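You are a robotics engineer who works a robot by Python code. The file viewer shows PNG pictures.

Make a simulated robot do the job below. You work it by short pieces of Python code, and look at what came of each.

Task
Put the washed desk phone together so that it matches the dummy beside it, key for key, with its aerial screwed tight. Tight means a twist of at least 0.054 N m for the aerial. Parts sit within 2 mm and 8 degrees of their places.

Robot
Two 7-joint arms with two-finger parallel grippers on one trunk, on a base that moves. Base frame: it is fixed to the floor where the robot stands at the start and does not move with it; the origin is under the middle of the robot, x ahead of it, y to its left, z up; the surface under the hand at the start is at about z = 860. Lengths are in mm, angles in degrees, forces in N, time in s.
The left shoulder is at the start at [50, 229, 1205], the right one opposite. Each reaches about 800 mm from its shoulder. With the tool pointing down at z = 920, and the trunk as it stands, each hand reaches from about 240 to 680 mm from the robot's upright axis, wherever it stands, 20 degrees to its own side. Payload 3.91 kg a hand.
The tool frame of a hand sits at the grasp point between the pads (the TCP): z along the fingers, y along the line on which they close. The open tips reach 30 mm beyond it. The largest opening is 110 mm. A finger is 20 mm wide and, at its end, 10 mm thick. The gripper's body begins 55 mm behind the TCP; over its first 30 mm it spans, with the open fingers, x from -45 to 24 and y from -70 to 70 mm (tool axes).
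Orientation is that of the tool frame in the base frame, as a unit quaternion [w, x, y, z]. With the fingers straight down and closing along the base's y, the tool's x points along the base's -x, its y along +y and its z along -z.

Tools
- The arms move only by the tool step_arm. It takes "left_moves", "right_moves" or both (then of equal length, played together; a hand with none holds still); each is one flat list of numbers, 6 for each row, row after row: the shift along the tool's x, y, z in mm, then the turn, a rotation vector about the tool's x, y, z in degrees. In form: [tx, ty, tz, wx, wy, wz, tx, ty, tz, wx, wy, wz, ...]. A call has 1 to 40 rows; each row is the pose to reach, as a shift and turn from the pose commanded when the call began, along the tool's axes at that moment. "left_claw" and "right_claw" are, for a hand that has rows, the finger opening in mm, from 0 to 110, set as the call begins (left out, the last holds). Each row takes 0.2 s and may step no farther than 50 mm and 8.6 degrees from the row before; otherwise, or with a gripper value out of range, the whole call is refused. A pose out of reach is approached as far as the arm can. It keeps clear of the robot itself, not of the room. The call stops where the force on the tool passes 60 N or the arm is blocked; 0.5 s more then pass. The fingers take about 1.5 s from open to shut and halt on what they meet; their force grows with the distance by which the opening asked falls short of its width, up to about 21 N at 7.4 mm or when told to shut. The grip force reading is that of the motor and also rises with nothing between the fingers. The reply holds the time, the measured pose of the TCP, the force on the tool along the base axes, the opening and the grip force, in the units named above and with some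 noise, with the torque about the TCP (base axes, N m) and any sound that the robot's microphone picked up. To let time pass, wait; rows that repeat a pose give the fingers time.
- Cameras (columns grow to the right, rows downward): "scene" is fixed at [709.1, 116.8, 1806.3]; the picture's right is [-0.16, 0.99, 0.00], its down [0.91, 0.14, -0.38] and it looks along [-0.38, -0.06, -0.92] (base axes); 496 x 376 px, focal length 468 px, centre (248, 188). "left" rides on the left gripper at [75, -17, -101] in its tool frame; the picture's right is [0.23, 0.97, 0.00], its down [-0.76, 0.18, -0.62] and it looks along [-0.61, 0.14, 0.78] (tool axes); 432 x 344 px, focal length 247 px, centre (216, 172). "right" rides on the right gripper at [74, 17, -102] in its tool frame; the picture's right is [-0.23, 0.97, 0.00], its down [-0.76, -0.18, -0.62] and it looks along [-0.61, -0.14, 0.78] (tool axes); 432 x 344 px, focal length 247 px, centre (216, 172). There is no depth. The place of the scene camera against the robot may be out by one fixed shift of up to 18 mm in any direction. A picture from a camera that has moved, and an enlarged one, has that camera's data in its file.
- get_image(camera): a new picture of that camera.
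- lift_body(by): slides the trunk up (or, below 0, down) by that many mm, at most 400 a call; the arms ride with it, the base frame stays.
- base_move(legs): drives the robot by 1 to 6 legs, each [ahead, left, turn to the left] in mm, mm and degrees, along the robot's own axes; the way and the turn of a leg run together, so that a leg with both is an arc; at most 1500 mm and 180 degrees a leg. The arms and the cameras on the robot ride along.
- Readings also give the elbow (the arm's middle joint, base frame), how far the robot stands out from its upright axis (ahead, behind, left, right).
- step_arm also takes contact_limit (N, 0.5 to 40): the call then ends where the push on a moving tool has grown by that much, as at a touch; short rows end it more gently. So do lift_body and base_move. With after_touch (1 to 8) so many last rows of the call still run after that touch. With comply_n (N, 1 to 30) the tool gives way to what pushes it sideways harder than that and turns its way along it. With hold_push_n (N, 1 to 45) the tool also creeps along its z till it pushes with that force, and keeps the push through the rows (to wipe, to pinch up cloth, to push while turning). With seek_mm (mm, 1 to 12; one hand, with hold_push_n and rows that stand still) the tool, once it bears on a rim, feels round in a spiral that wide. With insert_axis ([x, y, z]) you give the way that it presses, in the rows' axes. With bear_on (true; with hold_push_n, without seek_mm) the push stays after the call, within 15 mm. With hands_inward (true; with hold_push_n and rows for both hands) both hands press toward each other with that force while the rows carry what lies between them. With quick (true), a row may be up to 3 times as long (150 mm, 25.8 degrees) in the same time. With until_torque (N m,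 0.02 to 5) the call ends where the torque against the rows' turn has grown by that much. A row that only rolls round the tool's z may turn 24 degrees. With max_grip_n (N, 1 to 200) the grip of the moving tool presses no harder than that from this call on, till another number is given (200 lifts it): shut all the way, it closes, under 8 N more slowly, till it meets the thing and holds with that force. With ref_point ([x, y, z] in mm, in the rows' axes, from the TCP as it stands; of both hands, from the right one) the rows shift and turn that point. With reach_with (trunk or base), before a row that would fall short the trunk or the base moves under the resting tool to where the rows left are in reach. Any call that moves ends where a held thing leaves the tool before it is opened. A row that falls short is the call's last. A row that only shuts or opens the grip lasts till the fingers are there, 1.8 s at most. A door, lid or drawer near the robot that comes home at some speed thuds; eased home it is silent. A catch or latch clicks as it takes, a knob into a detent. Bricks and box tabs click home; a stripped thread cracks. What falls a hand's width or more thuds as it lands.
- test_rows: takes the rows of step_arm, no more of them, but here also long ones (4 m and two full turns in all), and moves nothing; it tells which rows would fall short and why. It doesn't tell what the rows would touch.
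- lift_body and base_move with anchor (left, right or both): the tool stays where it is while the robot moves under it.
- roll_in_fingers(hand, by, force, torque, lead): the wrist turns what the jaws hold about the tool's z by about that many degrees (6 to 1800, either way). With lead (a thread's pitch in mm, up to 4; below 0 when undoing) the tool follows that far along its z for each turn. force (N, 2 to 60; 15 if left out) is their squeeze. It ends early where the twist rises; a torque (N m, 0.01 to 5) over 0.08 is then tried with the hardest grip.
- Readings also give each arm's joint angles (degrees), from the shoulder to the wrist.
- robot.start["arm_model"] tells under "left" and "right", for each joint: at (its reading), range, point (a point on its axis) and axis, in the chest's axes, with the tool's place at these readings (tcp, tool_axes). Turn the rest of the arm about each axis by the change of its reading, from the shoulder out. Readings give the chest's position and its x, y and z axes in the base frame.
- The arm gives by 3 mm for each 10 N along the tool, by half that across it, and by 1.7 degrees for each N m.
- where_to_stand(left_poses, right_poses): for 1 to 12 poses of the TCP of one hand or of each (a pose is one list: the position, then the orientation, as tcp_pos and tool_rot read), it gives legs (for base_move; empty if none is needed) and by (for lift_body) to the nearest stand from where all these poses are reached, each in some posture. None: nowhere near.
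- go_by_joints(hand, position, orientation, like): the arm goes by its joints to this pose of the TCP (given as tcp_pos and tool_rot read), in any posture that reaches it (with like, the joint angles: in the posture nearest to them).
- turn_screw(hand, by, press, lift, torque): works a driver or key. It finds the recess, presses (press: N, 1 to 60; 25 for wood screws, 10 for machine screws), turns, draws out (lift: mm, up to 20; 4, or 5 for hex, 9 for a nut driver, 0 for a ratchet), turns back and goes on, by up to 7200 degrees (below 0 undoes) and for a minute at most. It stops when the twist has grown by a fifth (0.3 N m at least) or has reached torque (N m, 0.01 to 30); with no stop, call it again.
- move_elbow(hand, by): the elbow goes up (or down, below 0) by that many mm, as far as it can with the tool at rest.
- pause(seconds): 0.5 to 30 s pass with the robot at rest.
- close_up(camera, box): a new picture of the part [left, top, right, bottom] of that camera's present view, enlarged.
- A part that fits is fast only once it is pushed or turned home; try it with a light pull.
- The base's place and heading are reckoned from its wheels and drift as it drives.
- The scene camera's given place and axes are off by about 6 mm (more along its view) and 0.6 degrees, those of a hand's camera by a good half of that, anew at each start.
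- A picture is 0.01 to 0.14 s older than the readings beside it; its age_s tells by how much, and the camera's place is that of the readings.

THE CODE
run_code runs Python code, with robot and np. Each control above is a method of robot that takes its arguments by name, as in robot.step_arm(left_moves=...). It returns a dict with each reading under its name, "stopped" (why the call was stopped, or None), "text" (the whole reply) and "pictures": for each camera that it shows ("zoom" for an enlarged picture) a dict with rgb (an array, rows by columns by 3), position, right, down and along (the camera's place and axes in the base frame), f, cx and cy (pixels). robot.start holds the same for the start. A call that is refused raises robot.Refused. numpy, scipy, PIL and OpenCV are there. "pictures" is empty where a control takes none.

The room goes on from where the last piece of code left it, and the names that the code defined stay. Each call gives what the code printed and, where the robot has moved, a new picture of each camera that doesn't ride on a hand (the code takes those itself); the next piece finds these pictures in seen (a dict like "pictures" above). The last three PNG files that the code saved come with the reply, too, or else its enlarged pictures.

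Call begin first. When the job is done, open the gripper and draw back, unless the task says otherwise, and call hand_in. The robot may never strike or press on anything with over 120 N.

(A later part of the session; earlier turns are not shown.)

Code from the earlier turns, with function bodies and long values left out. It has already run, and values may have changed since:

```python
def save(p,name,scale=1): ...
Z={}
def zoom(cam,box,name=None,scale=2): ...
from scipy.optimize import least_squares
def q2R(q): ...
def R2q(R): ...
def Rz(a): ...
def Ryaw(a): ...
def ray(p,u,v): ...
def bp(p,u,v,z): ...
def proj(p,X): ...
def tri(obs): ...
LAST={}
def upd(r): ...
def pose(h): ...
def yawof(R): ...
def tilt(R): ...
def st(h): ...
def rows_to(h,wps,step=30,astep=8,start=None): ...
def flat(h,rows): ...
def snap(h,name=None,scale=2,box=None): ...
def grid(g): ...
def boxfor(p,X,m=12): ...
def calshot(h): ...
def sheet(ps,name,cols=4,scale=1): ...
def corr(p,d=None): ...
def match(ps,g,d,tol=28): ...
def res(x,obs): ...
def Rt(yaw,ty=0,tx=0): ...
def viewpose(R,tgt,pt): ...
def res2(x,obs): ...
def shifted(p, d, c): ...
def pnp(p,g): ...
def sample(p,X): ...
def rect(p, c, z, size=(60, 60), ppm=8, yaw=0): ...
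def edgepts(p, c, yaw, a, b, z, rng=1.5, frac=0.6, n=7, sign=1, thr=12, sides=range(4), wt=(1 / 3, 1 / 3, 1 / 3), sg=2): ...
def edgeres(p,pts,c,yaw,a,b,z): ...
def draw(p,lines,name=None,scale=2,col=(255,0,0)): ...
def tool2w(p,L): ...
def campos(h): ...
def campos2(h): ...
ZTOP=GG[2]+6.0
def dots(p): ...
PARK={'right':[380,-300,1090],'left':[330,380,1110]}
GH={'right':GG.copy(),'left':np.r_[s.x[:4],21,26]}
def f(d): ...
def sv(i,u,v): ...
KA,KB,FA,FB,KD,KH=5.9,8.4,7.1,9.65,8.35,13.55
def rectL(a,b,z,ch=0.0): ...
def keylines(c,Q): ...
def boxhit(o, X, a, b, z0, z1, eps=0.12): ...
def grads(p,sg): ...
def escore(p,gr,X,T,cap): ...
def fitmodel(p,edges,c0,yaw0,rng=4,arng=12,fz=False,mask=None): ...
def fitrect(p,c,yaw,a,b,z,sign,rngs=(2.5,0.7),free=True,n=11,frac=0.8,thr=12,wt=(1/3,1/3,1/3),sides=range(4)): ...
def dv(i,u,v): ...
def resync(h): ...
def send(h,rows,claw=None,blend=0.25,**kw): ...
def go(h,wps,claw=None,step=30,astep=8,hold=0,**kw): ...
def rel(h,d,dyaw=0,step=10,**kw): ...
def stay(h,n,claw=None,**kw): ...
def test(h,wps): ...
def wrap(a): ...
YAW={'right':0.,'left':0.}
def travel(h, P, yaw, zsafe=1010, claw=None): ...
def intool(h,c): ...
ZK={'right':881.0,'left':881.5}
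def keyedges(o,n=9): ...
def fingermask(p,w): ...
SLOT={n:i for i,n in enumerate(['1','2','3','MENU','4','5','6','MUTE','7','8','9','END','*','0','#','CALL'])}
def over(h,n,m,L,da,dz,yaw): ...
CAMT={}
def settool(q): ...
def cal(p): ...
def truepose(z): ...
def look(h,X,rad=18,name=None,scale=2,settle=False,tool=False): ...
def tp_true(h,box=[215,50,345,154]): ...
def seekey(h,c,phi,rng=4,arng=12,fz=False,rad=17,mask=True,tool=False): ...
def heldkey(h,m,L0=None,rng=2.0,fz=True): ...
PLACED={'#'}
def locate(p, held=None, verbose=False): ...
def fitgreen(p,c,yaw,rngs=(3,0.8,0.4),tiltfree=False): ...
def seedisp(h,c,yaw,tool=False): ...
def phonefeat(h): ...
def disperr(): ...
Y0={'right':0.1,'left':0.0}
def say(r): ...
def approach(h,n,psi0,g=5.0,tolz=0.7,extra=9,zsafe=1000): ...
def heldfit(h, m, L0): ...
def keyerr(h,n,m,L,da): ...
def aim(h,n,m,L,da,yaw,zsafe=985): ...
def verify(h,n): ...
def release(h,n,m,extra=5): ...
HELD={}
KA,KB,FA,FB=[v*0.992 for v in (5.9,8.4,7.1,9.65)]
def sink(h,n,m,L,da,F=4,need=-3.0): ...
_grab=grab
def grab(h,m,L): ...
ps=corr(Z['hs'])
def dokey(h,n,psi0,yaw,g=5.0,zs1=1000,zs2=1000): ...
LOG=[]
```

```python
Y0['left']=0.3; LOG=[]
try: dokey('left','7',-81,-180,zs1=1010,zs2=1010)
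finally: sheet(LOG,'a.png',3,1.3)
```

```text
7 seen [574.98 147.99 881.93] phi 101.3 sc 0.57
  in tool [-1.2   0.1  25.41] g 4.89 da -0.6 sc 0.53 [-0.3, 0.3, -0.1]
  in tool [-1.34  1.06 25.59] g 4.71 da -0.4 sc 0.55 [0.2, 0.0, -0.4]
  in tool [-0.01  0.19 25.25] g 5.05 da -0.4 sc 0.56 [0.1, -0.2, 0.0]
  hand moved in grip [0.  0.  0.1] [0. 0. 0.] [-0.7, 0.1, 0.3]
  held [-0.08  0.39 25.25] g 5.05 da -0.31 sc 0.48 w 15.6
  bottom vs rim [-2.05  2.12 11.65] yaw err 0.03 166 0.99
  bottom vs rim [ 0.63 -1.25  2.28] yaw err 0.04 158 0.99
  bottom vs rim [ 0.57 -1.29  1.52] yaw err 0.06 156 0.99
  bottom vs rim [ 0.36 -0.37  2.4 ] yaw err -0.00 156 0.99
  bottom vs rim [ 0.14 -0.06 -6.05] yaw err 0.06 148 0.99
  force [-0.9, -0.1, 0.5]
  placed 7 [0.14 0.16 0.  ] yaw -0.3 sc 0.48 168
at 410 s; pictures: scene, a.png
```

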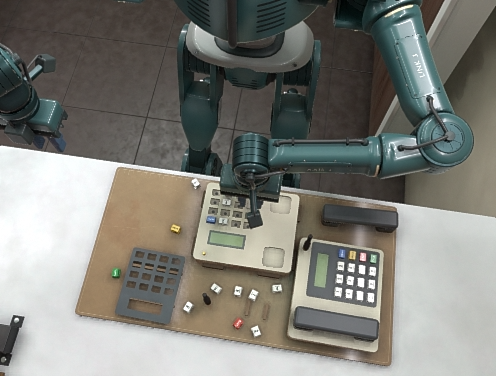

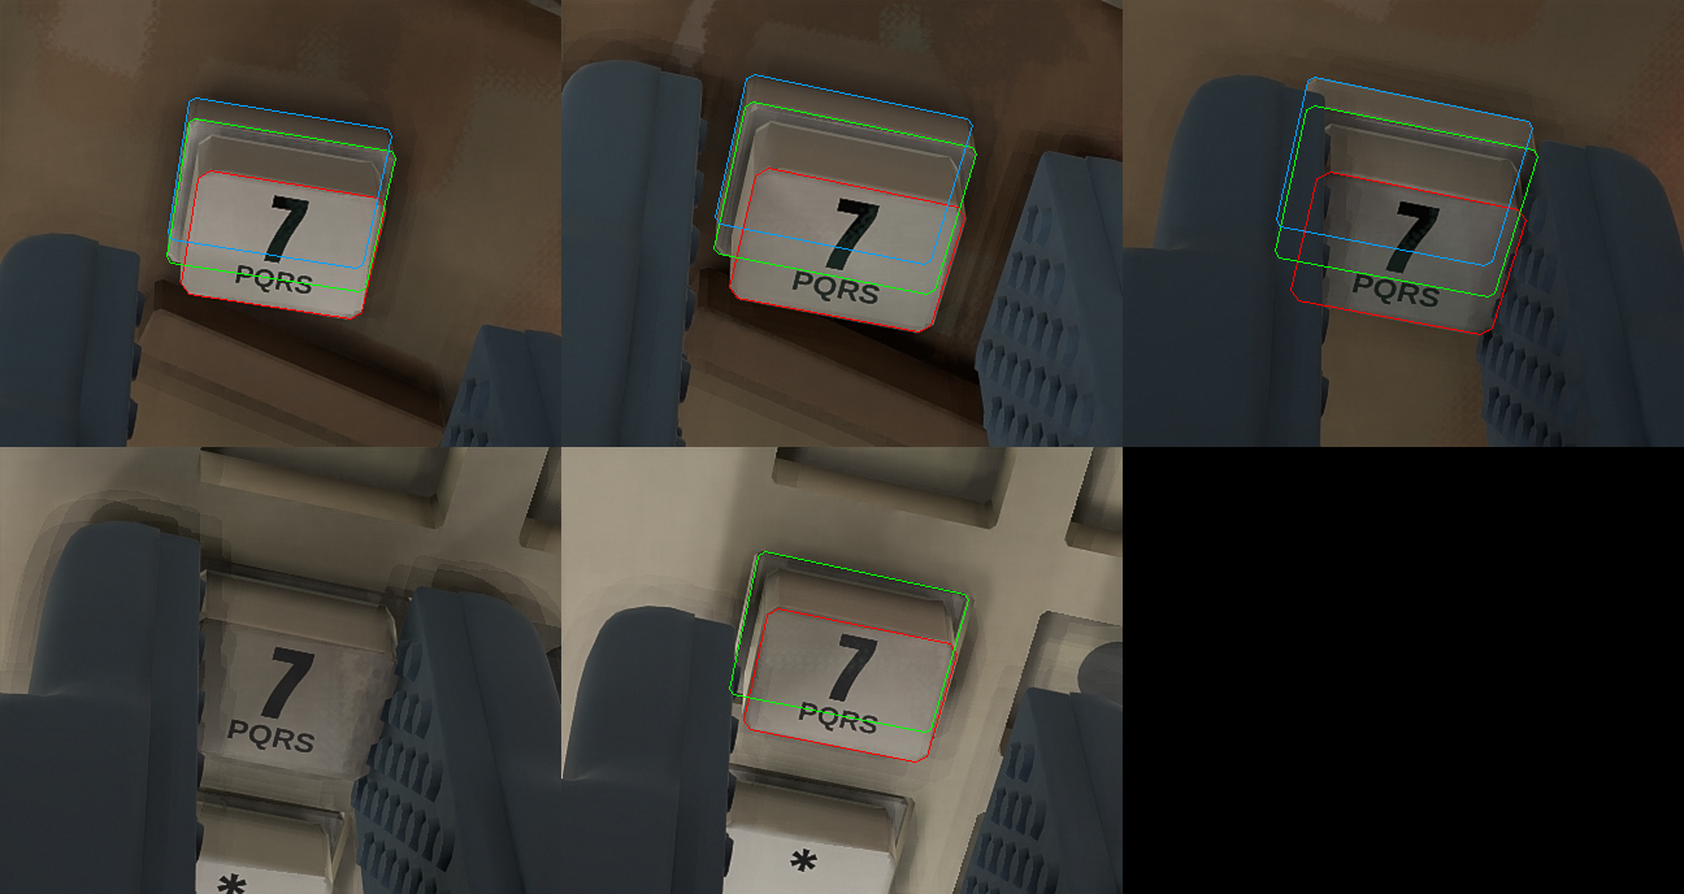

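```python
LOG=[]
try:
    dokey('left','2',30,-90,zs1=1010,zs2=1010)
    dokey('left','1',-21,-90,zs1=1010,zs2=1010)
finally: sheet(LOG,'a.png',5,0.85)
```

```text
2 seen [625.17 118.56 882.29] phi 120.0 sc 0.59
  in tool [-0.75  1.16 25.35] g 4.95 da 0.3 sc 0.65 [-0.3, 0.2, -0.2]
  hand moved in grip [ 0.  -0.1  0.1] [ 0.  -0.1  0.1] [-0.8, 0.0, -0.2]
  held [-0.9  -0.06 25.35] g 4.95 da 1.29 sc 0.65 w 10.6
  bottom vs rim [ 0.23  0.31 12.34] yaw err -0.36 168 0.98
  bottom vs rim [-0.21  1.33  2.19] yaw err 0.19 151 0.99
  bottom vs rim [-0.12  0.11  1.13] yaw err 0.14 149 0.99
  bottom vs rim [ 0.01 -0.06 -5.16] yaw err 0.17 128 0.93
  force [0.0, 0.3, 2.4]
  placed 2 [0.28 0.1  0.  ] yaw -0.6 sc 0.40 150
1 seen [554.39 104.05 882.64] phi 71.4 sc 0.61
  in tool [ 1.52 -0.31 25.99] g 4.31 da -0.2 sc 0.64 [0.4, 0.4, -0.5]
  in tool [ 0.66  0.39 25.97] g 4.33 da -0.3 sc 0.64 [-0.7, -0.5, 0.6]
  hand moved in grip [ 0.   0.1 -0.1] [ 0.   0.1 -0.1] [0.3, 0.0, 0.1]
  held [ 0.61  0.23 25.97] g 4.33 da -0.52 sc 0.51 w 10.9
  bottom vs rim [-2.09  0.46 11.47] yaw err -0.07 98 0.99
  bottom vs rim [ 0.28 -0.75  2.27] yaw err -0.05 76 0.99
  bottom vs rim [ 0.3  -0.48  2.31] yaw err 0.02 74 0.96
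  bottom vs rim [0.32 0.63 2.37] yaw err 0.08 69 0.97
  bottom vs rim [0.17 0.66 2.27] yaw err 0.04 66 0.96
  bottom vs rim [-0.6  -0.6   1.51] yaw err -0.02 73 0.97
  bottom vs rim [ 0.26 -0.58  2.17] yaw err 0.02 76 0.99
  bottom vs rim [0.45 0.54 2.58] yaw err 0.02 70 0.99
  bottom vs rim [0.4  0.69 1.56] yaw err 0.00 69 0.99
  bottom vs rim [-0.05 -0.4  -5.6 ] yaw err -0.01 67 0.97
  force [-0.3, 0.2, 4.0]
  placed 1 [ 0.15 -0.6   0.  ] yaw -0.7 sc 0.47 76
at 456 s; pictures: scene, a.png
```

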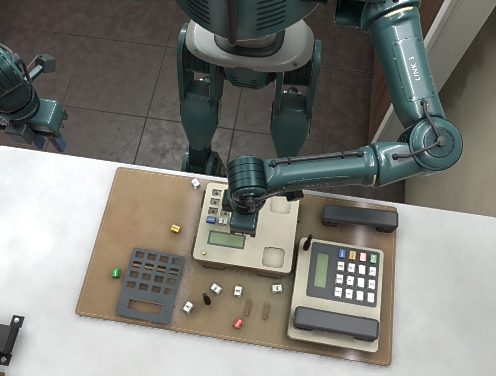

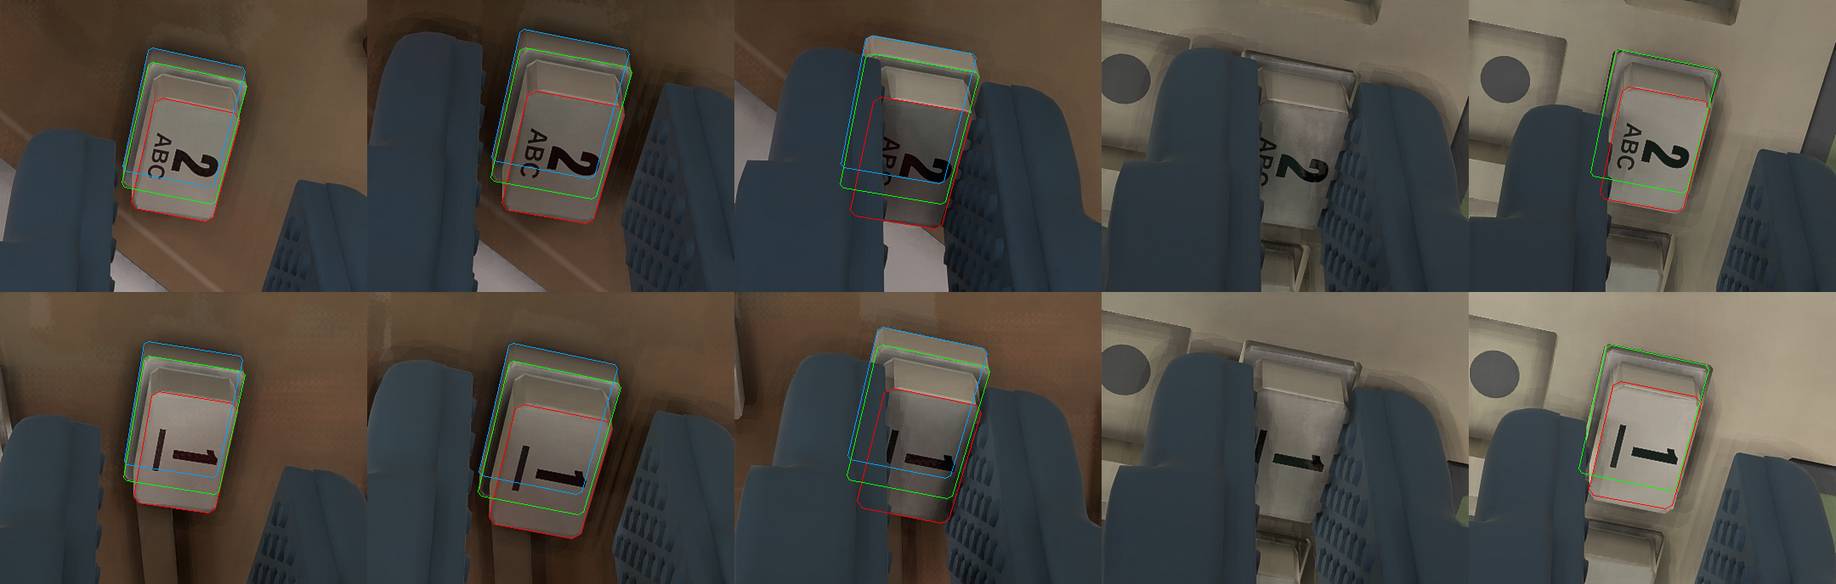

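```python
ps=corr(Z['k2']); print('plate edge',bp(ps,800/2,660/2,879),bp(ps,780/2,748/2,879),bp(ps,892/2,262/2,879),'rail end',bp(ps,812/2,645/2,876))
print(test('left',[([380,44,1000],Ryaw(0)),([380,44,1000],Ryaw(90)),([379,44,930],Ryaw(90))]))
LOG=[]
try: dokey('left','END',-27,-90,zs1=1010,zs2=1010)
finally: sheet(LOG,'a.png',5,0.85)
```

```text
plate edge [606.75 -50.77 879.  ] [628.43 -51.1  879.  ] [503.63 -48.79 879.  ] rail end [602.32 -49.09 876.  ]
left hand would fall short: row 2, 3 (row 2: joint 7 at its end (1 is at the shoulder); short by 0.0 mm and 11.0 degrees; another posture of the arm reaches the last pose; with reach_with the robot looks for a place from which the rows are in reach)
END seen [615.54  81.81 881.69] phi 60.1 sc 0.51
  in tool [-0.73  0.45 23.95] g 6.35 da 0.1 sc 0.60 [0.5, -0.4, -0.1]
  in tool [ 0.59  0.1  24.65] g 5.65 da -0.1 sc 0.60 [0.1, -0.2, -0.7]
  hand moved in grip [0.1 0.  0.1] [0. 0. 0.] [-0.4, -0.3, -0.2]
  held [ 0.41  0.41 24.65] g 5.65 da -0.03 sc 0.47 w 10.5
  bottom vs rim [-3.33  0.96 10.45] yaw err -0.15 117 1.00
  bottom vs rim [1.73 0.46 2.81] yaw err -0.10 102 1.00
  bottom vs rim [ 0.88 -0.75  2.73] yaw err -0.16 107 1.00
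  bottom vs rim [-0.05 -0.84  1.61] yaw err -0.15 103 1.00
  bottom vs rim [-0.3  -0.02  1.65] yaw err 0.30 101 0.99
  bottom vs rim [-0.21 -0.27 -6.53] yaw err 0.37 98 1.00
  force [0.7, -1.3, 0.7]
  placed END [-0.31  0.06  0.  ] yaw 0.2 sc 0.72 111
at 475 s; pictures: scene, a.png
```

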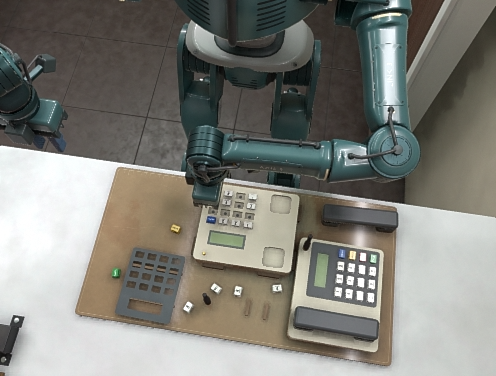

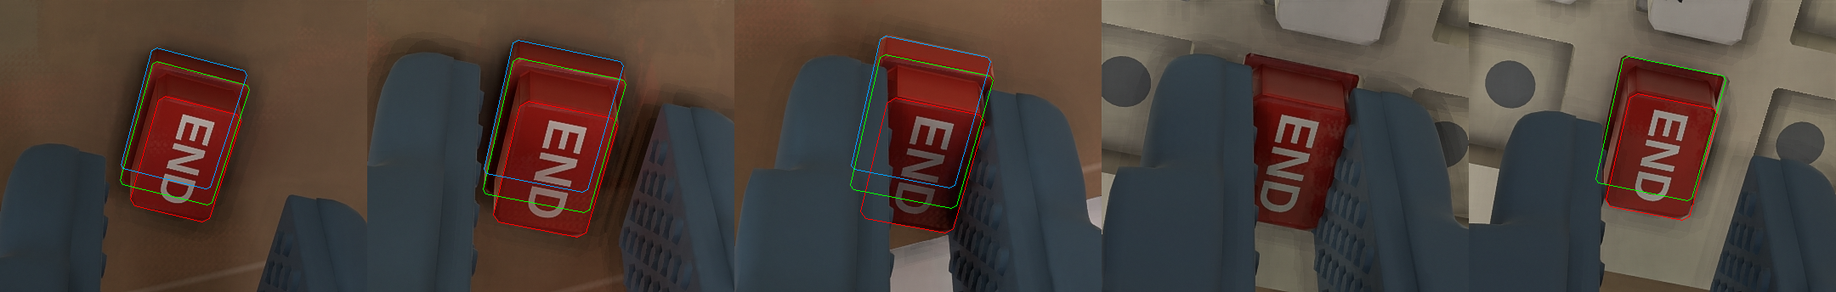

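```python
travel('left',PARK['left'],0,zsafe=1060,claw=30); st('left'); resync('right')
for P,y in [([599.5,-22,906],-204),([555,25,906],-25),([444,-82,906],-6),([335,-60,906],-48),([555,-182,906],3)]:
    print(P,y,test('right',[([P[0],P[1],1010],Ryaw(y/2)),([P[0],P[1],1010],Ryaw(y)),(P,Ryaw(y))]))
```

```text
left t 478.7 p [ 332.3  379.1 1110.7] yaw 0.00 tilt [0.   0.34] F [0.4, -0.4, 0.2] T [0.0, 0.0, -0.01] w 29.7 0.0 stop None
[599.5, -22, 906] -204 right hand would fall short: row 2, 3 (row 2: joint 7 at its end (1 is at the shoulder); short by 1.0 mm and 123.0 degrees; another posture of the arm reaches the last pose; with reach_with the robot looks for a place from which the rows are in reach)
[555, 25, 906] -25 every row is in reach
[444, -82, 906] -6 every row is in reach
[335, -60, 906] -48 every row is in reach
[555, -182, 906] 3 every row is in reach
at 479 s; pictures: scene
```

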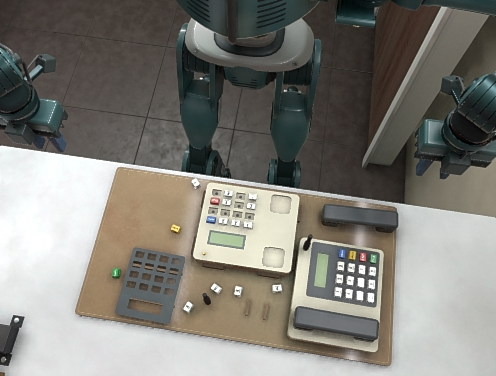

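```python
def test2(h,wps):
    p0,R=pose(h); y0=YAW[h]+wrap(yawof(R)-YAW[h]); a=[]
    for P,y in wps: a+=list(R.T@(np.array(P,float)-p0))+[0,0,-(y-y0)]
    return robot.test_rows(**{h+'_moves':[float(x) for x in a]})['text']
t=test2('right',[([490,-160,1050],-100),([599.5,-22,1010],-204),([599.5,-22,906],-204),([599.5,-22,1010],-204),([379,44,1010],-90),([379,44,930],-90)]); print(t)
LOG=[]
if 'every row' in t:
    try: dokey('right','8',-204,-90,g=4.6,zs1=1015,zs2=1015)
    finally: sheet(LOG,'a.png',5,0.85)
```

```text
every row is in reach
8 seen [600.05 -21.65 882.15] phi -111.8 sc 0.56
  in tool [ 0.47  0.81 26.54] g 2.86 da -0.2 sc 0.67 [-0.2, 0.6, -0.1]
  in tool [-1.03  0.4  25.51] g 3.89 da 0.1 sc 0.65 [0.8, -0.4, 0.5]
  in tool [ 0.66  0.44 24.96] g 4.44 da -0.1 sc 0.67 [0.7, -0.3, -0.4]
  hand moved in grip [ 0.   0.  -0.1] [0. 0. 0.] [-0.2, -0.1, 0.4]
  held [ 0.59  0.01 24.96] g 4.44 da 0.51 sc 0.61 w 11.0
  bottom vs rim [-0.87  1.32 12.28] yaw err -0.28 75 0.95
  bottom vs rim [0.56 0.   1.95] yaw err 0.22 59 0.94
  bottom vs rim [-0.38 -0.07  2.25] yaw err 0.24 52 0.98
  bottom vs rim [-0.34 -0.26 -5.97] yaw err 0.23 45 0.92
  force [-0.2, -0.2, 2.5]
  placed 8 [-0.41 -0.32  0.  ] yaw 0.4 sc 0.53 61
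at 502 s; pictures: scene, a.png
```

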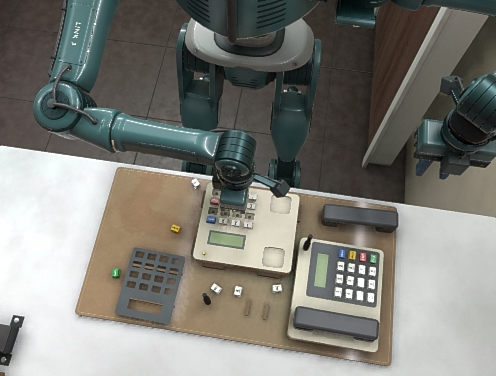

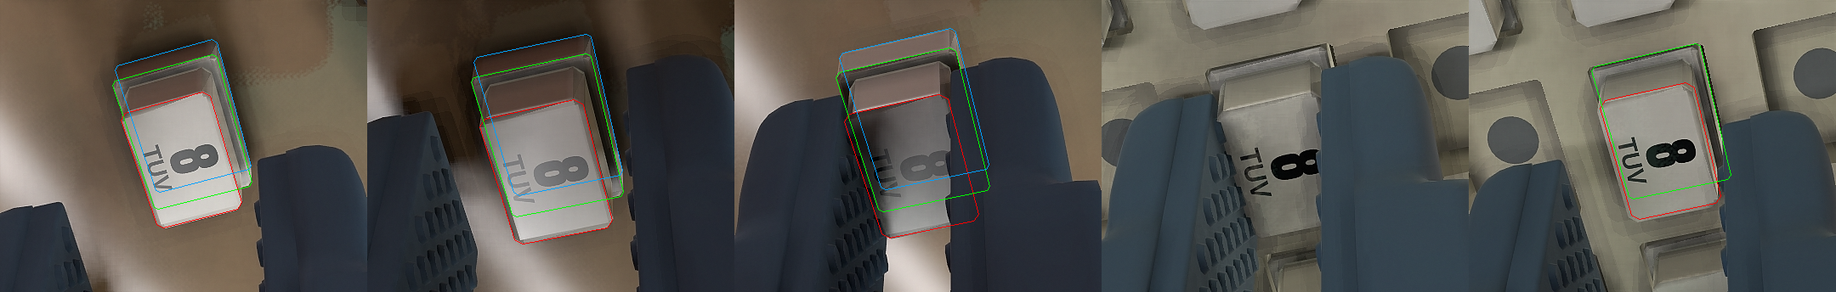

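```python
LOG=[]
try:
    dokey('right','5',-25,0,g=4.5,zs1=1015,zs2=1015)
    dokey('right','MUTE',-6,-180,g=4.5,zs1=1000,zs2=1000)
finally: sheet(LOG,'a.png',5,0.85)
```

```text
5 seen [556.07  25.43 881.07] phi -26.5 sc 0.55
  in tool [-0.79 -0.51 25.78] g 3.62 da -0.2 sc 0.53 [-0.3, 0.3, -0.3]
  in tool [-0.36  0.23 24.9 ] g 4.50 da -0.1 sc 0.55 [0.0, 0.4, -1.0]
  hand moved in grip [-0.1  0.   0. ] [0. 0. 0.] [0.5, 0.6, 0.0]
  held [-0.56  0.02 24.9 ] g 4.50 da 0.30 sc 0.59 w 15.6
  bottom vs rim [-1.94 -0.52 10.43] yaw err -0.11 87 1.00
  bottom vs rim [ 1.1  -0.02  4.8 ] yaw err -0.13 82 1.00
  bottom vs rim [ 0.98 -0.04  1.43] yaw err -0.14 74 1.00
  bottom vs rim [-1.33  1.06  1.5 ] yaw err -0.07 70 1.00
  bottom vs rim [0.09 0.79 2.49] yaw err -0.11 73 1.00
  bottom vs rim [ 0.32 -0.2   1.75] yaw err -0.12 75 1.00
  bottom vs rim [ 0.49 -0.41 -6.37] yaw err -0.11 67 0.99
  force [-0.5, -1.1, 4.4]
  placed 5 [ 0.26 -0.28  0.  ] yaw -0.4 sc 0.59 83
MUTE seen [445.34 -81.87 882.24] phi 166.3 sc 0.53
  in tool [-0.54  1.78 26.58] g 2.82 da 1.1 sc 0.57 [0.6, -0.1, 0.5]
  in tool [ 1.01  1.65 24.68] g 4.72 da 0.8 sc 0.52 [-0.2, 0.0, 0.0]
  in tool [ 0.49 -0.55 25.83] g 3.57 da -0.3 sc 0.56 [-0.3, -0.5, 0.4]
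  in tool [-0.49 -0.22 26.13] g 3.27 da -0.2 sc 0.56 [-0.2, -0.2, 1.6]
  in tool [-0.39 -0.03 24.73] g 4.67 da -0.3 sc 0.57 [-0.2, -0.3, -0.2]
  hand moved in grip [-0.1  0.  -0.3] [ 0.   0.  -0.2] [0.9, 0.0, -0.5]
  held [-0.71  0.09 24.73] g 4.67 da 0.65 sc 0.50 w 15.8
  bottom vs rim [ 1.06 -0.07 10.33] yaw err -0.13 48 1.00
  bottom vs rim [-0.87 -0.51  3.63] yaw err -0.16 39 1.00
  bottom vs rim [-0.1   0.54  2.62] yaw err -0.15 41 1.00
  bottom vs rim [ 0.05 -0.27  2.48] yaw err -0.13 39 1.00
  bottom vs rim [-0.7  -0.16 -7.06] yaw err -0.17 33 1.00
  force [-1.1, -1.6, 4.4]
  placed MUTE [-0.18 -0.19  0.  ] yaw -0.7 sc 0.70 44
at 543 s; pictures: scene, a.png
```

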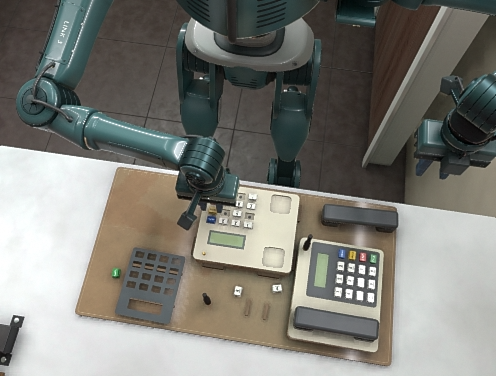

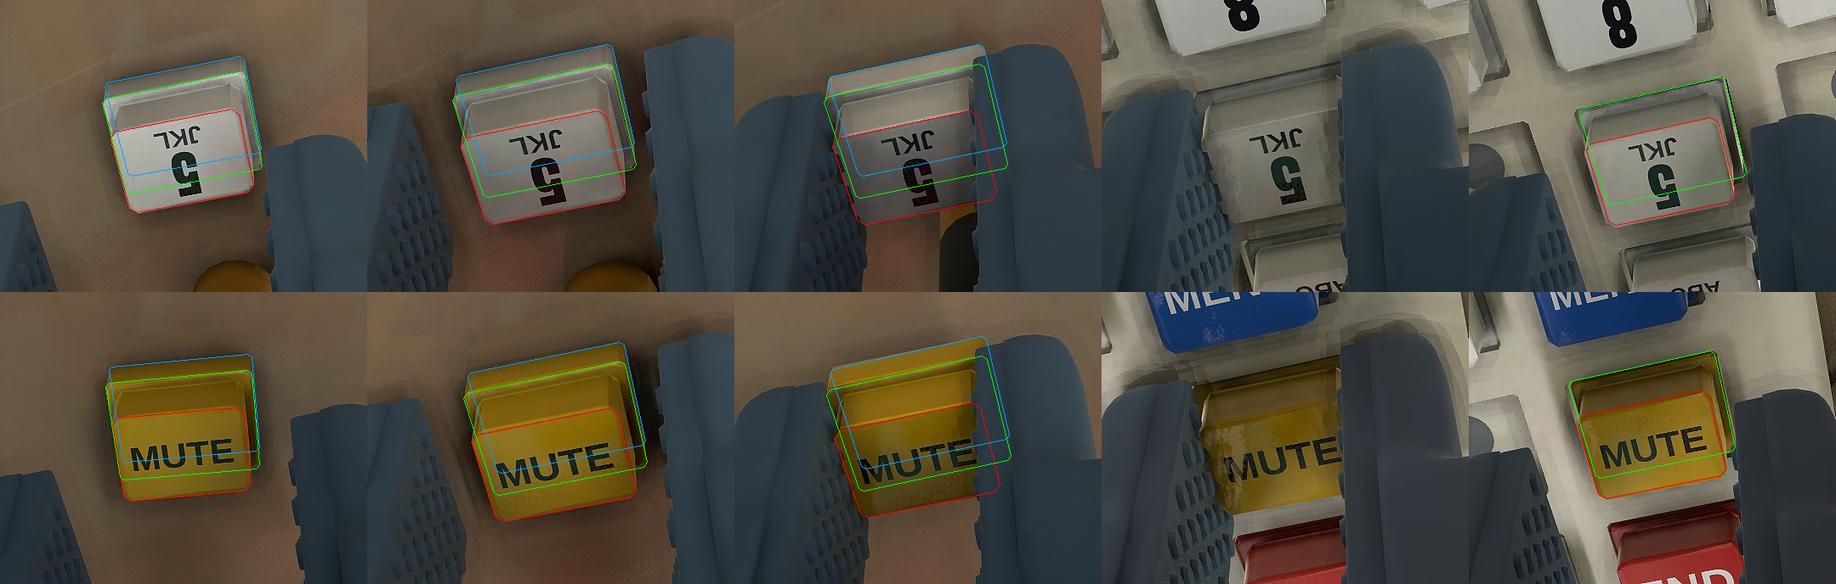

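```python
g=GH['right']; OV=[]
for P,yaw in [([385,10,1000],0),([400,70,1000],0),([420,30,1000],-180),([420,90,1000],-180)]:
    travel('right',P,yaw,zsafe=1000,claw=100); stay('right',2); p=cal(snap('right',box=[70,0,350,223])); q,d,n,fr=locate(p); print(d,n,fr); OV.append(q)
ims=[rect(q,g[:2]+[30,35],ZTOP,(200,220),4,g[3]) for q in OV]; sheet(ims,'a.png',2)
def edgeoff(q,c,a,b,sd,sign,rng=3):
    cc=g[:3]+Rz(g[3])@np.r_[c,0]; pts=edgepts(q,cc,g[3],a,b,ZTOP,rng=rng,frac=0.6,n=15,sign=sign,thr=25,sides=[sd])
    if len(pts)<4: return None
    e=edgeres(q,pts,cc,g[3],a,b,ZTOP); m=np.median(e); return round(float(m),2),int((abs(e-m)<0.15).sum())
for q in OV: print([edgeoff(q,[30,35],87,94,sd,-1,5) for sd in range(4)])
```

```text
[-0.9  -0.45 -0.33  0.39 -0.01 -0.19] 77 0.9625
[-0.32 -0.98  0.62  0.29  0.04 -0.1 ] 80 1.0
[-0.82 -0.11  0.33 -0.31 -0.23 -0.13] 89 0.967391304347826
[-1.03 -0.86 -0.26 -0.1  -0.18 -0.08] 60 0.8695652173913043
[(0.29, 9), None, None, (3.05, 15)]
[(0.2, 13), None, None, (3.06, 10)]
[None, None, (-2.75, 9), (3.15, 10)]
[None, None, (-3.03, 12), None]
at 559 s; pictures: scene, a.png
```

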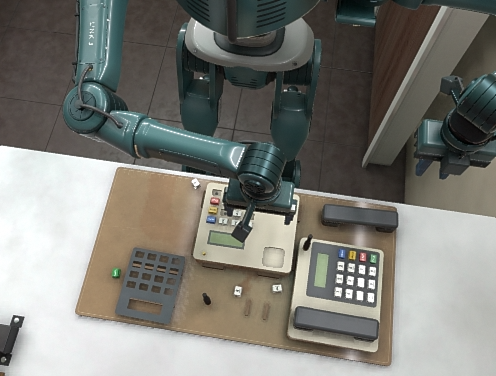

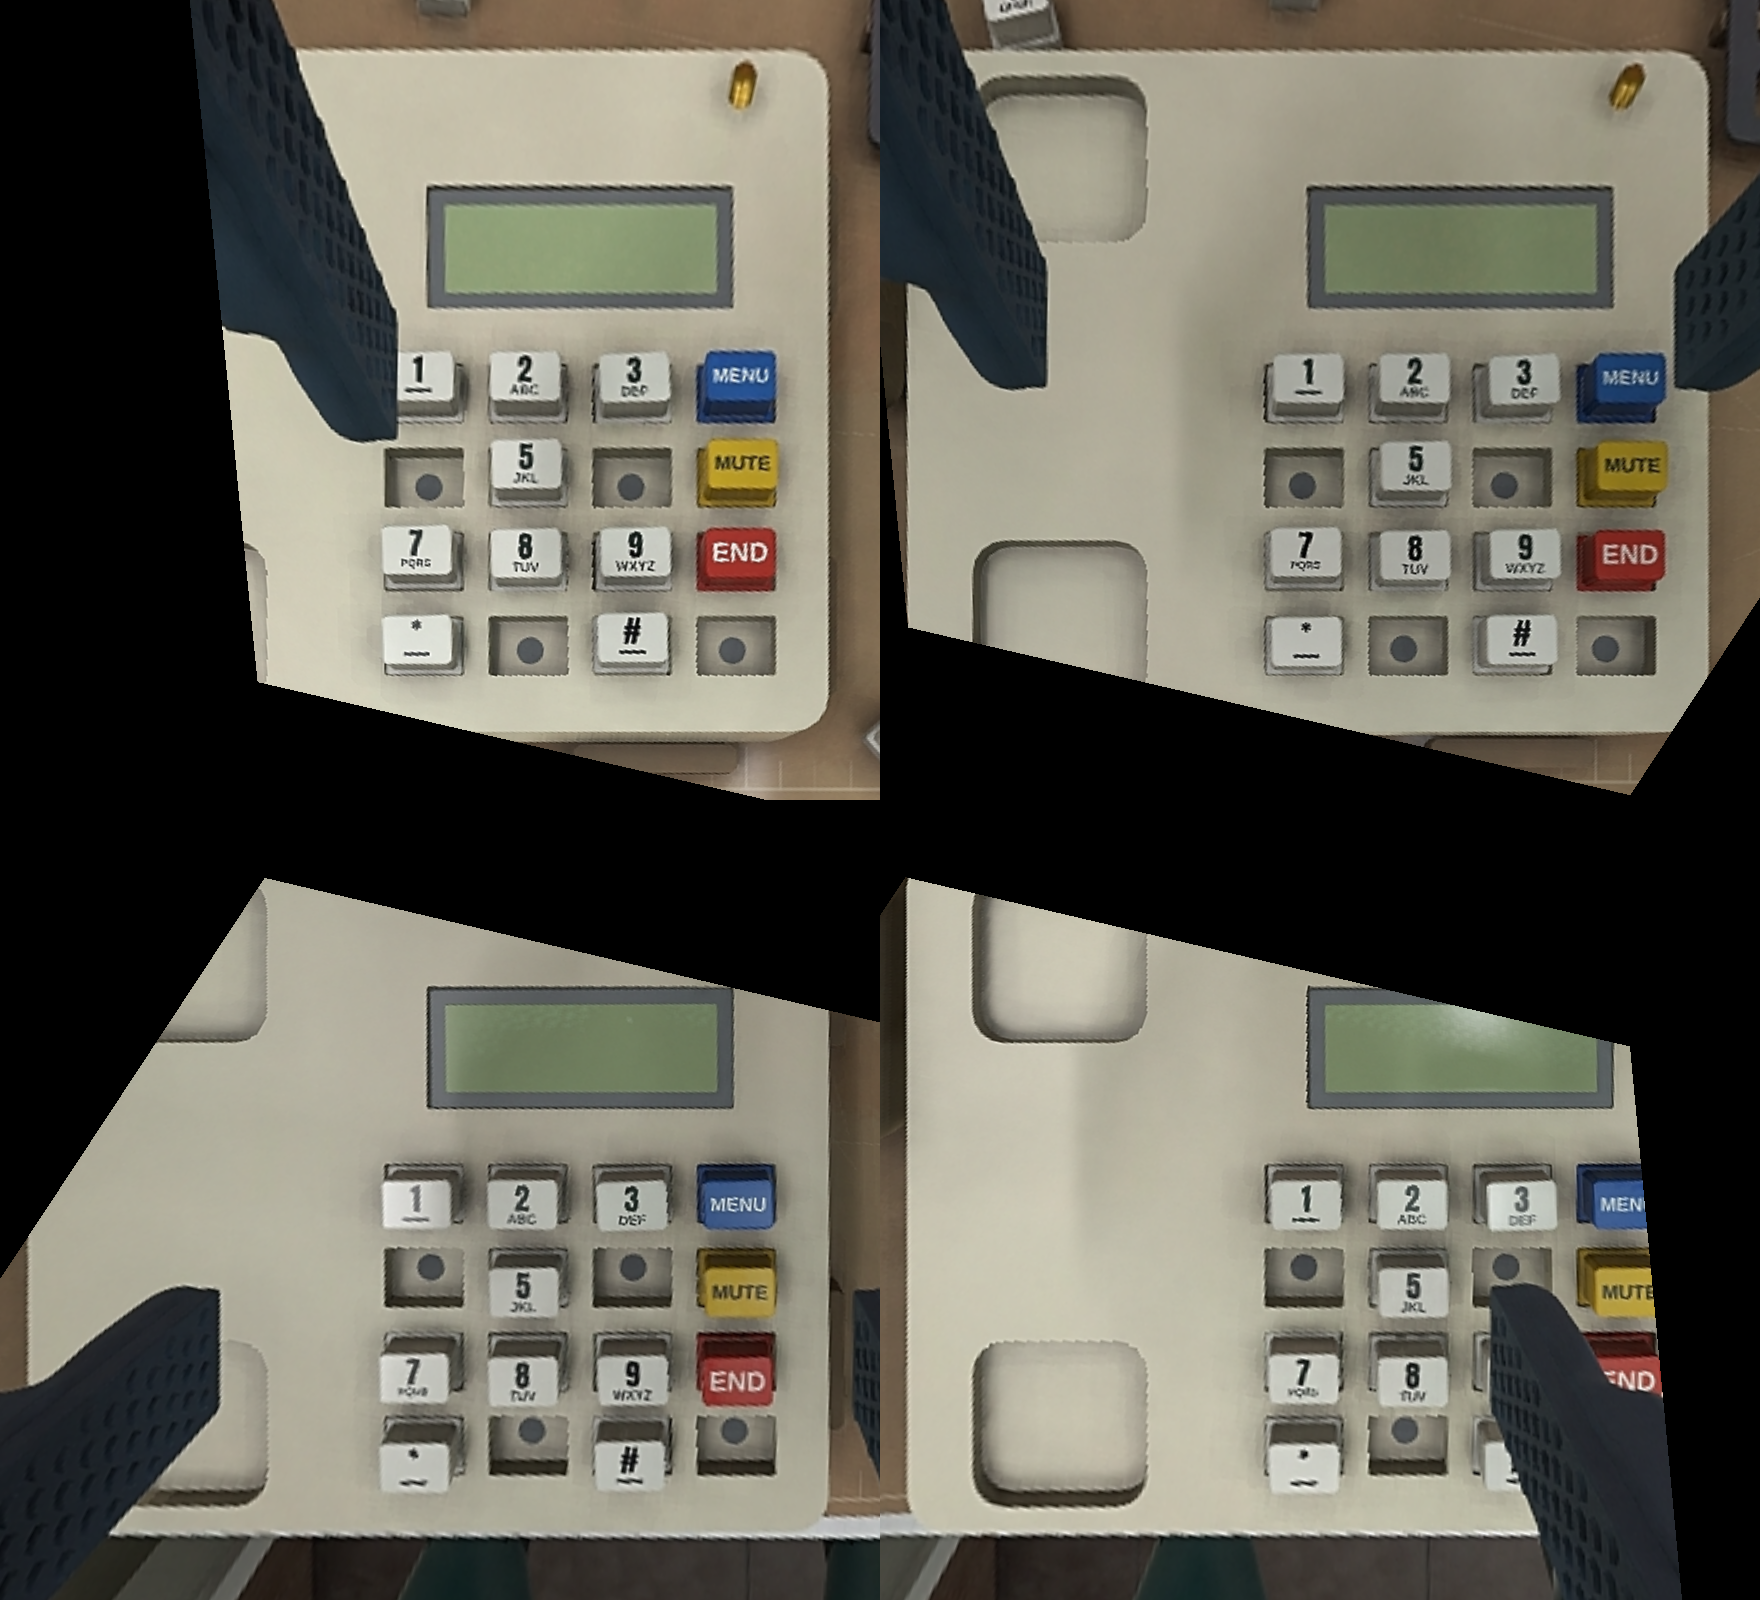

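```python
for c in ([90.5,100],[-26,100]):
    for q in (OV[1],OV[3]):
        cc=g[:3]+Rz(g[3])@np.r_[c,0]; print(c,[edgeoff(q,c,20.75,21.7,sd,1,1.5) for sd in range(4)])
def phonefeat(h):
    g=GH[h]; G=grid(g); F=[]; W=lambda x,y: g[:3]+Rz(g[3])@np.array([x,y,0.]); z=g[2]+6; A=range(4)
    for n,k in SLOT.items():
        if n not in PLACED: F.append((G[k],7.44,9.93,z,9,1,A,0.8))
    F.append((W(68,0),15.36,38.38,z,13,1,A,0.8))
    F.append((W(31.6,38),85.6,100.08,z,31,-1,[3],0.85))
    F.append((W(31.6,38),85.6,100.08,z,41,-1,[2],0.85))
    for c in CRAD: F.append((W(*c[:2]),c[2],c[3],z,7,1,A,0.5))
    return F
CRAD=[]
def locate(p,held=None,box=None):
    h=p['h']; g=GH[h]; c=p['tp']+p['tR']@[0,0,35]; d=np.zeros(6); q=p; G=grid(g); w=LAST[h+'_gripper_width']
    for it,rg in enumerate((2.2,0.8,0.4)):
        E=[]
        for (cc,a,b,z,n,sg,sides,frac) in phonefeat(h):
            pts=edgepts(q,cc,g[3],a,b,z,rng=rg,frac=frac,n=n,sign=sg,thr=25,sides=sides)
            if not pts: continue
            X=np.array([bp(q,u,v,z) for _,u,v in pts]); ok=fingermask(q,w)(X)
            Lx=(X-q['tp'])@q['tR']; ot=CAMT[h]
            for s_ in (1,-1):
                cf=np.array([0,s_*(w/2+9),0]); ok&=~boxhit(ot-cf,Lx-cf,13,10,-60,6)
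            if held is not None: ok&=~boxhit(ot-held,Lx-held,10.5,10.5,-1,KH+1) if box is None else ~box(ot,Lx)
            for nn in PLACED: S=G[SLOT[nn]]; ok&=~boxhit(q['position']-S,X-S,KA+1,KB+1,0,KH+0.5)
            pts=[pt for pt,k in zip(pts,ok) if k]
            if pts: E.append((pts,cc,a,b,z))
        if not E: return p,np.zeros(6),0,0
        f=lambda d: np.r_[np.concatenate([edgeres(shifted(p,d,c),pts,cc,g[3],a,b,z) for pts,cc,a,b,z in E])/0.1,d[:3]/1.0,d[3:]/0.15]
        s=least_squares(f,d,loss='cauchy',f_scale=4 if it==0 else 1.2); d=s.x; q=settool(shifted(p,d,c))
    e=np.abs(s.fun[:-6]); return q,d,int((e<2).sum()),float((e<2).mean())
for q in OV: print(locate(q)[1:])
```

```text
[90.5, 100] [(-0.51, 7), (-0.9, 5), (0.38, 4), (-0.04, 8)]
[90.5, 100] [None, (0.35, 15), (0.62, 14), (-0.05, 10)]
[-26, 100] [(-0.0, 15), (0.3, 7), None, (0.05, 14)]
[-26, 100] [(-0.17, 10), (0.15, 15), (0.22, 15), (0.05, 13)]
(array([ 0.11,  0.13,  0.1 , -0.1 ,  0.14, -0.06]), 231, 1.0)
(array([-0.05,  0.03,  0.04, -0.02, -0.02, -0.01]), 232, 0.9914529914529915)
(array([-0.18, -0.04, -0.04,  0.04, -0.14, -0.  ]), 247, 0.9610894941634242)
(array([ 0.11, -0.04, -0.  ,  0.03,  0.06, -0.01]), 160, 0.975609756097561)
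at 559 s; pictures: none, as the robot has not moved
```

```python
CRAD=[(90.0,100.05,20.85,21.85),(-26.05,100.05,20.85,21.85)]
def tight(h,n,psi0,yaw,zs=1010):
    m,L=approach(h,n,psi0,g=2.9,tolz=0.45,zsafe=zs); assert abs(wrap(90*m-yaw))<1
    L,da=grab(h,m,L); HELD[h]=(n,m,L,da); aim(h,n,m,L,da,yaw,zsafe=zs)
    return sink(h,n,m,L,da,need=-1.3)
LOG=[]
try: e=tight('right','CALL',-87,0,1000)
finally: sheet(LOG,'a.png',4,1)
p=look('right',HELD['right'][2]+[0,0,5],rad=28,tool=True,name='b.png')
```

```text
CALL seen [ 556.77 -182.33  882.52] phi -83.4 sc 0.50
  in tool [-0.22 -1.09 27.55] g 1.85 da -0.7 sc 0.53 [0.3, 0.0, -0.1]
  in tool [-0.2  -0.51 30.57] g -1.17 da -0.3 sc 0.52 [0.1, -0.3, 0.3]
  in tool [ 0.67 -0.24 25.88] g 3.52 da 0.4 sc 0.52 [-0.2, 0.8, -1.3]
  in tool [ 0.76 -0.24 25.69] g 3.71 da -0.1 sc 0.52 [-0.7, 0.4, -0.5]
  in tool [-0.45  0.57 26.05] g 3.35 da 0.4 sc 0.54 [0.4, 0.4, 0.0]
  in tool [-0.19 -0.12 25.53] g 3.87 da -0.3 sc 0.52 [0.5, 0.4, -0.1]
  in tool [-0.3  -0.27 25.85] g 3.55 da -0.0 sc 0.52 [-0.3, -0.2, -0.2]
  in tool [-0.45  0.78 27.36] g 2.04 da 1.2 sc 0.56 [-0.2, 0.8, 0.0]
  in tool [-0.05 -0.75 25.86] g 3.54 da -0.9 sc 0.53 [0.3, 0.0, 0.7]
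  in tool [-0.05  0.38 26.57] g 2.83 da 0.2 sc 0.53 [-1.4, 0.3, -0.2]
  hand moved in grip [1.2 0.2 1. ] [1.1 0.2 1. ] [0.4, 0.3, -0.1]
  held [-0.03  0.43 26.57] g 2.83 da -0.62 sc 0.57 w 16.2
  bottom vs rim [-0.93 -0.91 11.3 ] yaw err -0.21 68 1.00
  bottom vs rim [-0.4   1.14  3.23] yaw err -0.52 55 0.98
  bottom vs rim [0.72 0.37 3.22] yaw err 0.12 53 0.90
  bottom vs rim [0.11 0.22 2.24] yaw err 0.06 55 0.95
  bottom vs rim [-0.07 -0.42 -6.07] yaw err 0.42 42 0.78
  force [-0.2, -1.4, 4.8]
at 580 s; pictures: scene, a.png, b.png
```

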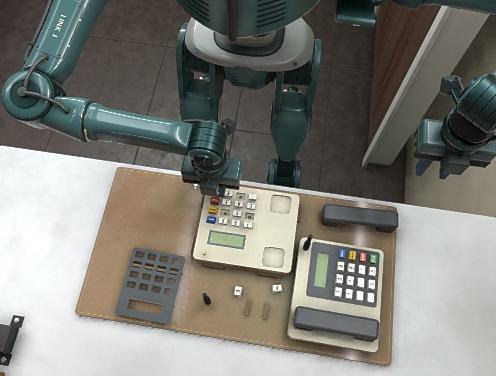

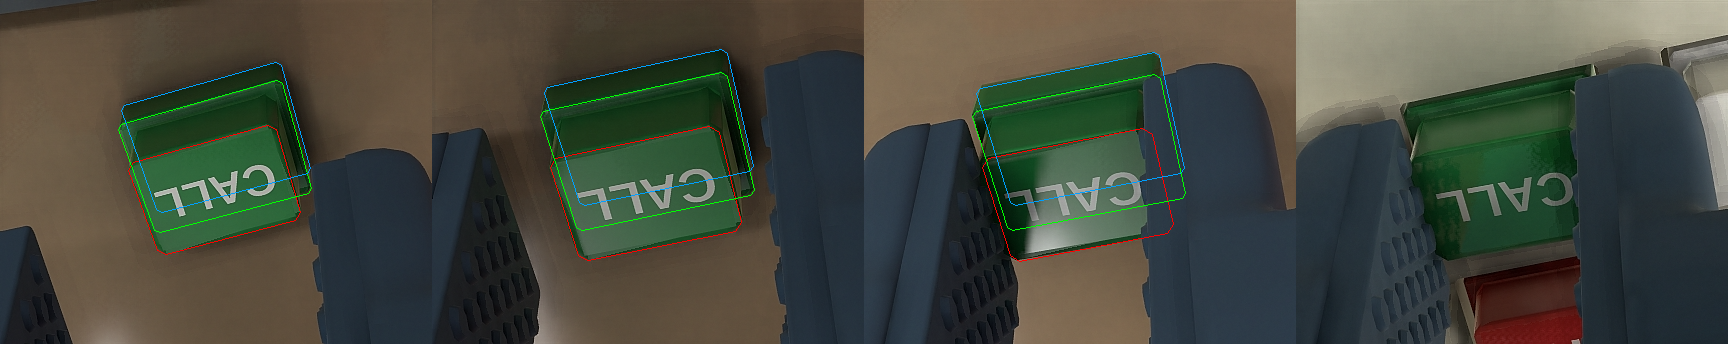

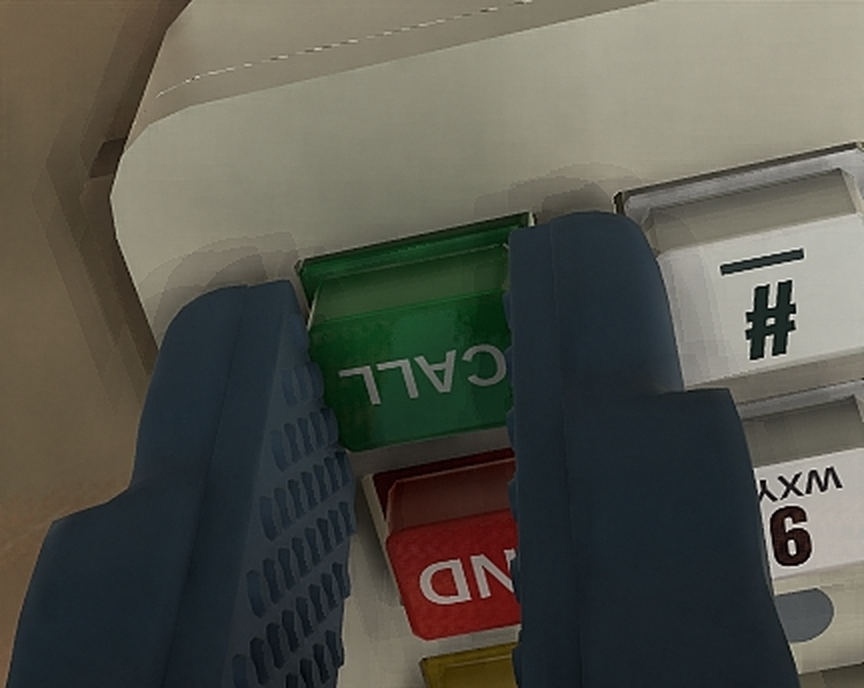

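```python
def ease(h):
    n,m,L,da=HELD[h]; e,ey,q,k=keyerr(h,n,m,L,da)
    for i in range(5):
        if e[2]>-3.6: break
        rel(h,[0,0,(-2.9-e[2])*0.9],hold=1); e,ey,q,k=keyerr(h,n,m,L,da); print('  F',LAST[h+'_contact_force'])
    if e[2]>-1.0: raise RuntimeError('too high')
    return release(h,n,m,extra=3.5)
LOG=[]
try: ease('right')
finally: sheet(LOG,'a.png',4,2)
p=look('right',grid(GH['right'])[SLOT['CALL']]+[0,13,10],rad=30,name='b.png')
```

```text
bottom vs rim [-0.07 -0.41 -6.08] yaw err 0.42 42 0.78
  bottom vs rim [-0.06 -0.29 -5.49] yaw err 0.47 41 0.76
  F [0.3, 0.3, 0.4]
  bottom vs rim [-0.05 -0.41 -3.35] yaw err 0.41 42 0.78
  F [-2.1, 0.2, -0.2]
  placed CALL [0.46 0.41 0.  ] yaw 0.0 sc 0.55 57
at 583 s; pictures: scene, a.png, b.png
```

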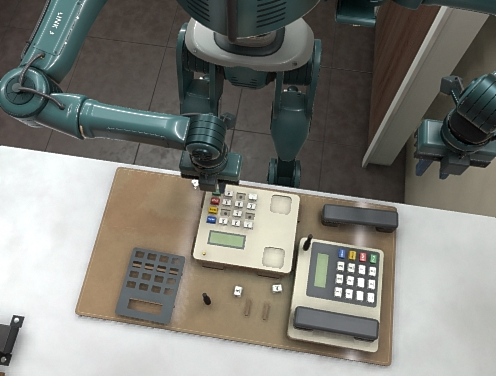

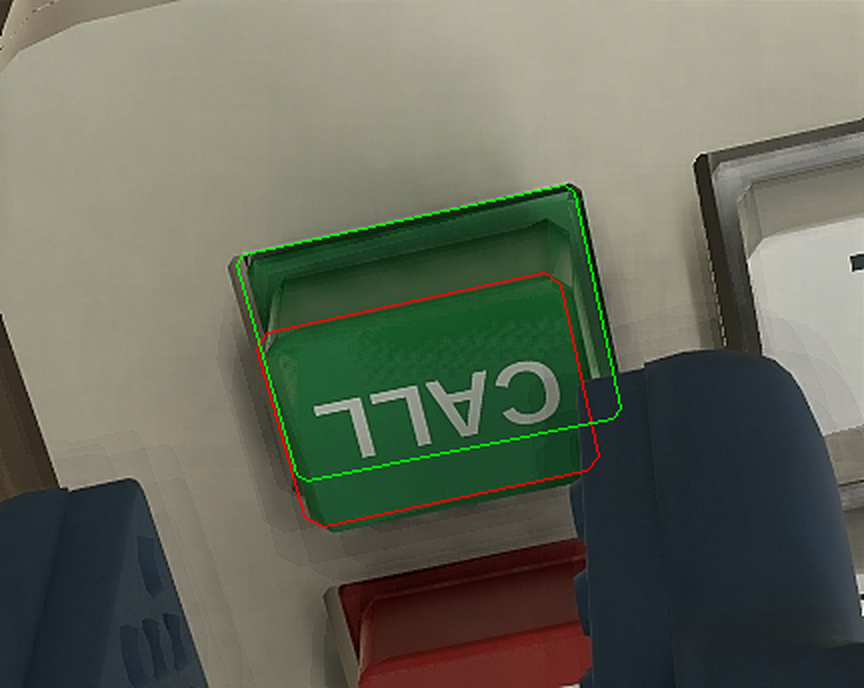

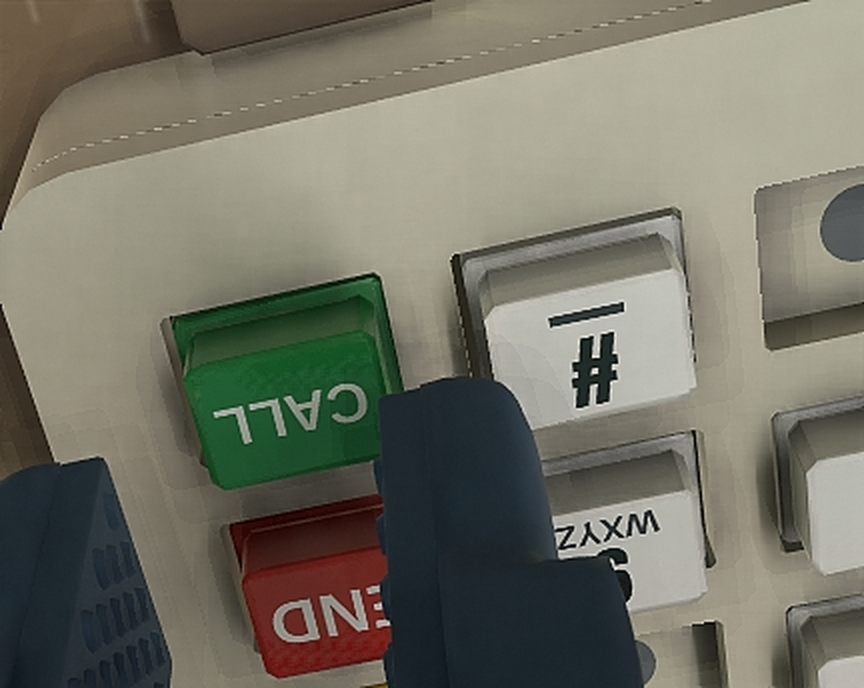

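```python
ps=corr(Z['k3']); print('stop bar',bp(ps,930/2,210/2,877),bp(ps,900/2,370/2,877))
def tight(h,n,psi0,yaw,zs=1010,extra=9):
    m,L=approach(h,n,psi0,g=3.0,tolz=0.55,zsafe=zs,extra=extra); assert abs(wrap(90*m-yaw))<1
    L,da=grab(h,m,L); HELD[h]=(n,m,L,da); aim(h,n,m,L,da,yaw,zsafe=zs)
    return sink(h,n,m,L,da,need=-1.3)
LOG=[]
try:
    e=tight('right','4',-48,0,1000,extra=7)
    if e[2]<-2.3: ease('right')
finally: sheet(LOG,'a.png',3,1.3)
```

```text
stop bar [349.3  -39.38 877.  ] [387.32 -38.71 877.  ]
4 seen [336.61 -59.79 883.39] phi -48.2 sc 0.52
  in tool [ 3.96 -0.25 23.47] g 5.93 da -0.6 sc 0.49 [0.4, 0.1, -0.3]
  in tool [-0.93 -0.47 27.11] g 2.29 da -0.3 sc 0.57 [-0.1, 0.3, 0.1]
  in tool [-1.09 -0.52 27.04] g 2.36 da -0.2 sc 0.57 [-0.8, 0.9, 0.2]
  in tool [ 0.74  0.12 24.82] g 4.58 da -0.6 sc 0.51 [0.0, 0.0, -0.4]
  in tool [ 0.56  1.3  24.71] g 4.69 da -0.1 sc 0.45 [0.1, 0.0, -0.6]
  in tool [ 0.25 -0.02 25.84] g 3.56 da -0.1 sc 0.47 [-0.5, -0.4, 0.2]
  in tool [ 0.22 -0.18 26.01] g 3.39 da -0.2 sc 0.47 [-0.5, -0.1, 0.0]
  hand moved in grip [0. 0. 0.] [0. 0. 0.] [0.4, 0.2, 0.5]
  held [-0.23  0.79 26.01] g 3.39 da -0.58 sc 0.54 w 15.5
  bottom vs rim [ 0.33  1.83 12.28] yaw err -0.07 111 1.00
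  bottom vs rim [-0.24 -1.2   1.79] yaw err -0.09 90 1.00
  bottom vs rim [ 0.6  -0.86  1.57] yaw err -0.10 92 1.00
  bottom vs rim [ 0.68 -0.62  1.75] yaw err -0.11 94 1.00
  bottom vs rim [-0.48  0.15  1.76] yaw err -0.08 91 1.00
  bottom vs rim [-0.39 -0.85  1.71] yaw err 0.39 93 1.00
  bottom vs rim [-0.49  0.21  1.79] yaw err -0.07 91 1.00
  bottom vs rim [-0.56  0.24  1.69] yaw err -0.09 91 1.00
  bottom vs rim [0.41 0.34 1.59] yaw err -0.10 91 1.00
  bottom vs rim [-0.11  0.17  0.25] yaw err -0.06 89 1.00
   ['the right tool went since the first touch: [-1.9, 0.2, -2.6]', 'stopped in row 10 (right hand): it sank and bears again, or is held from two sides; the commanded pose is now the measured one']
  bottom vs rim [-1.19  0.08 -2.37] yaw err -0.27 87 1.00
  force [0.3, 0.5, 0.4]
  bottom vs rim [-1.19  0.07 -2.37] yaw err -0.28 87 1.00
  placed 4 [-0.04  0.14  0.  ] yaw 0.2 sc 0.46 95
at 612 s; pictures: scene, a.png
```

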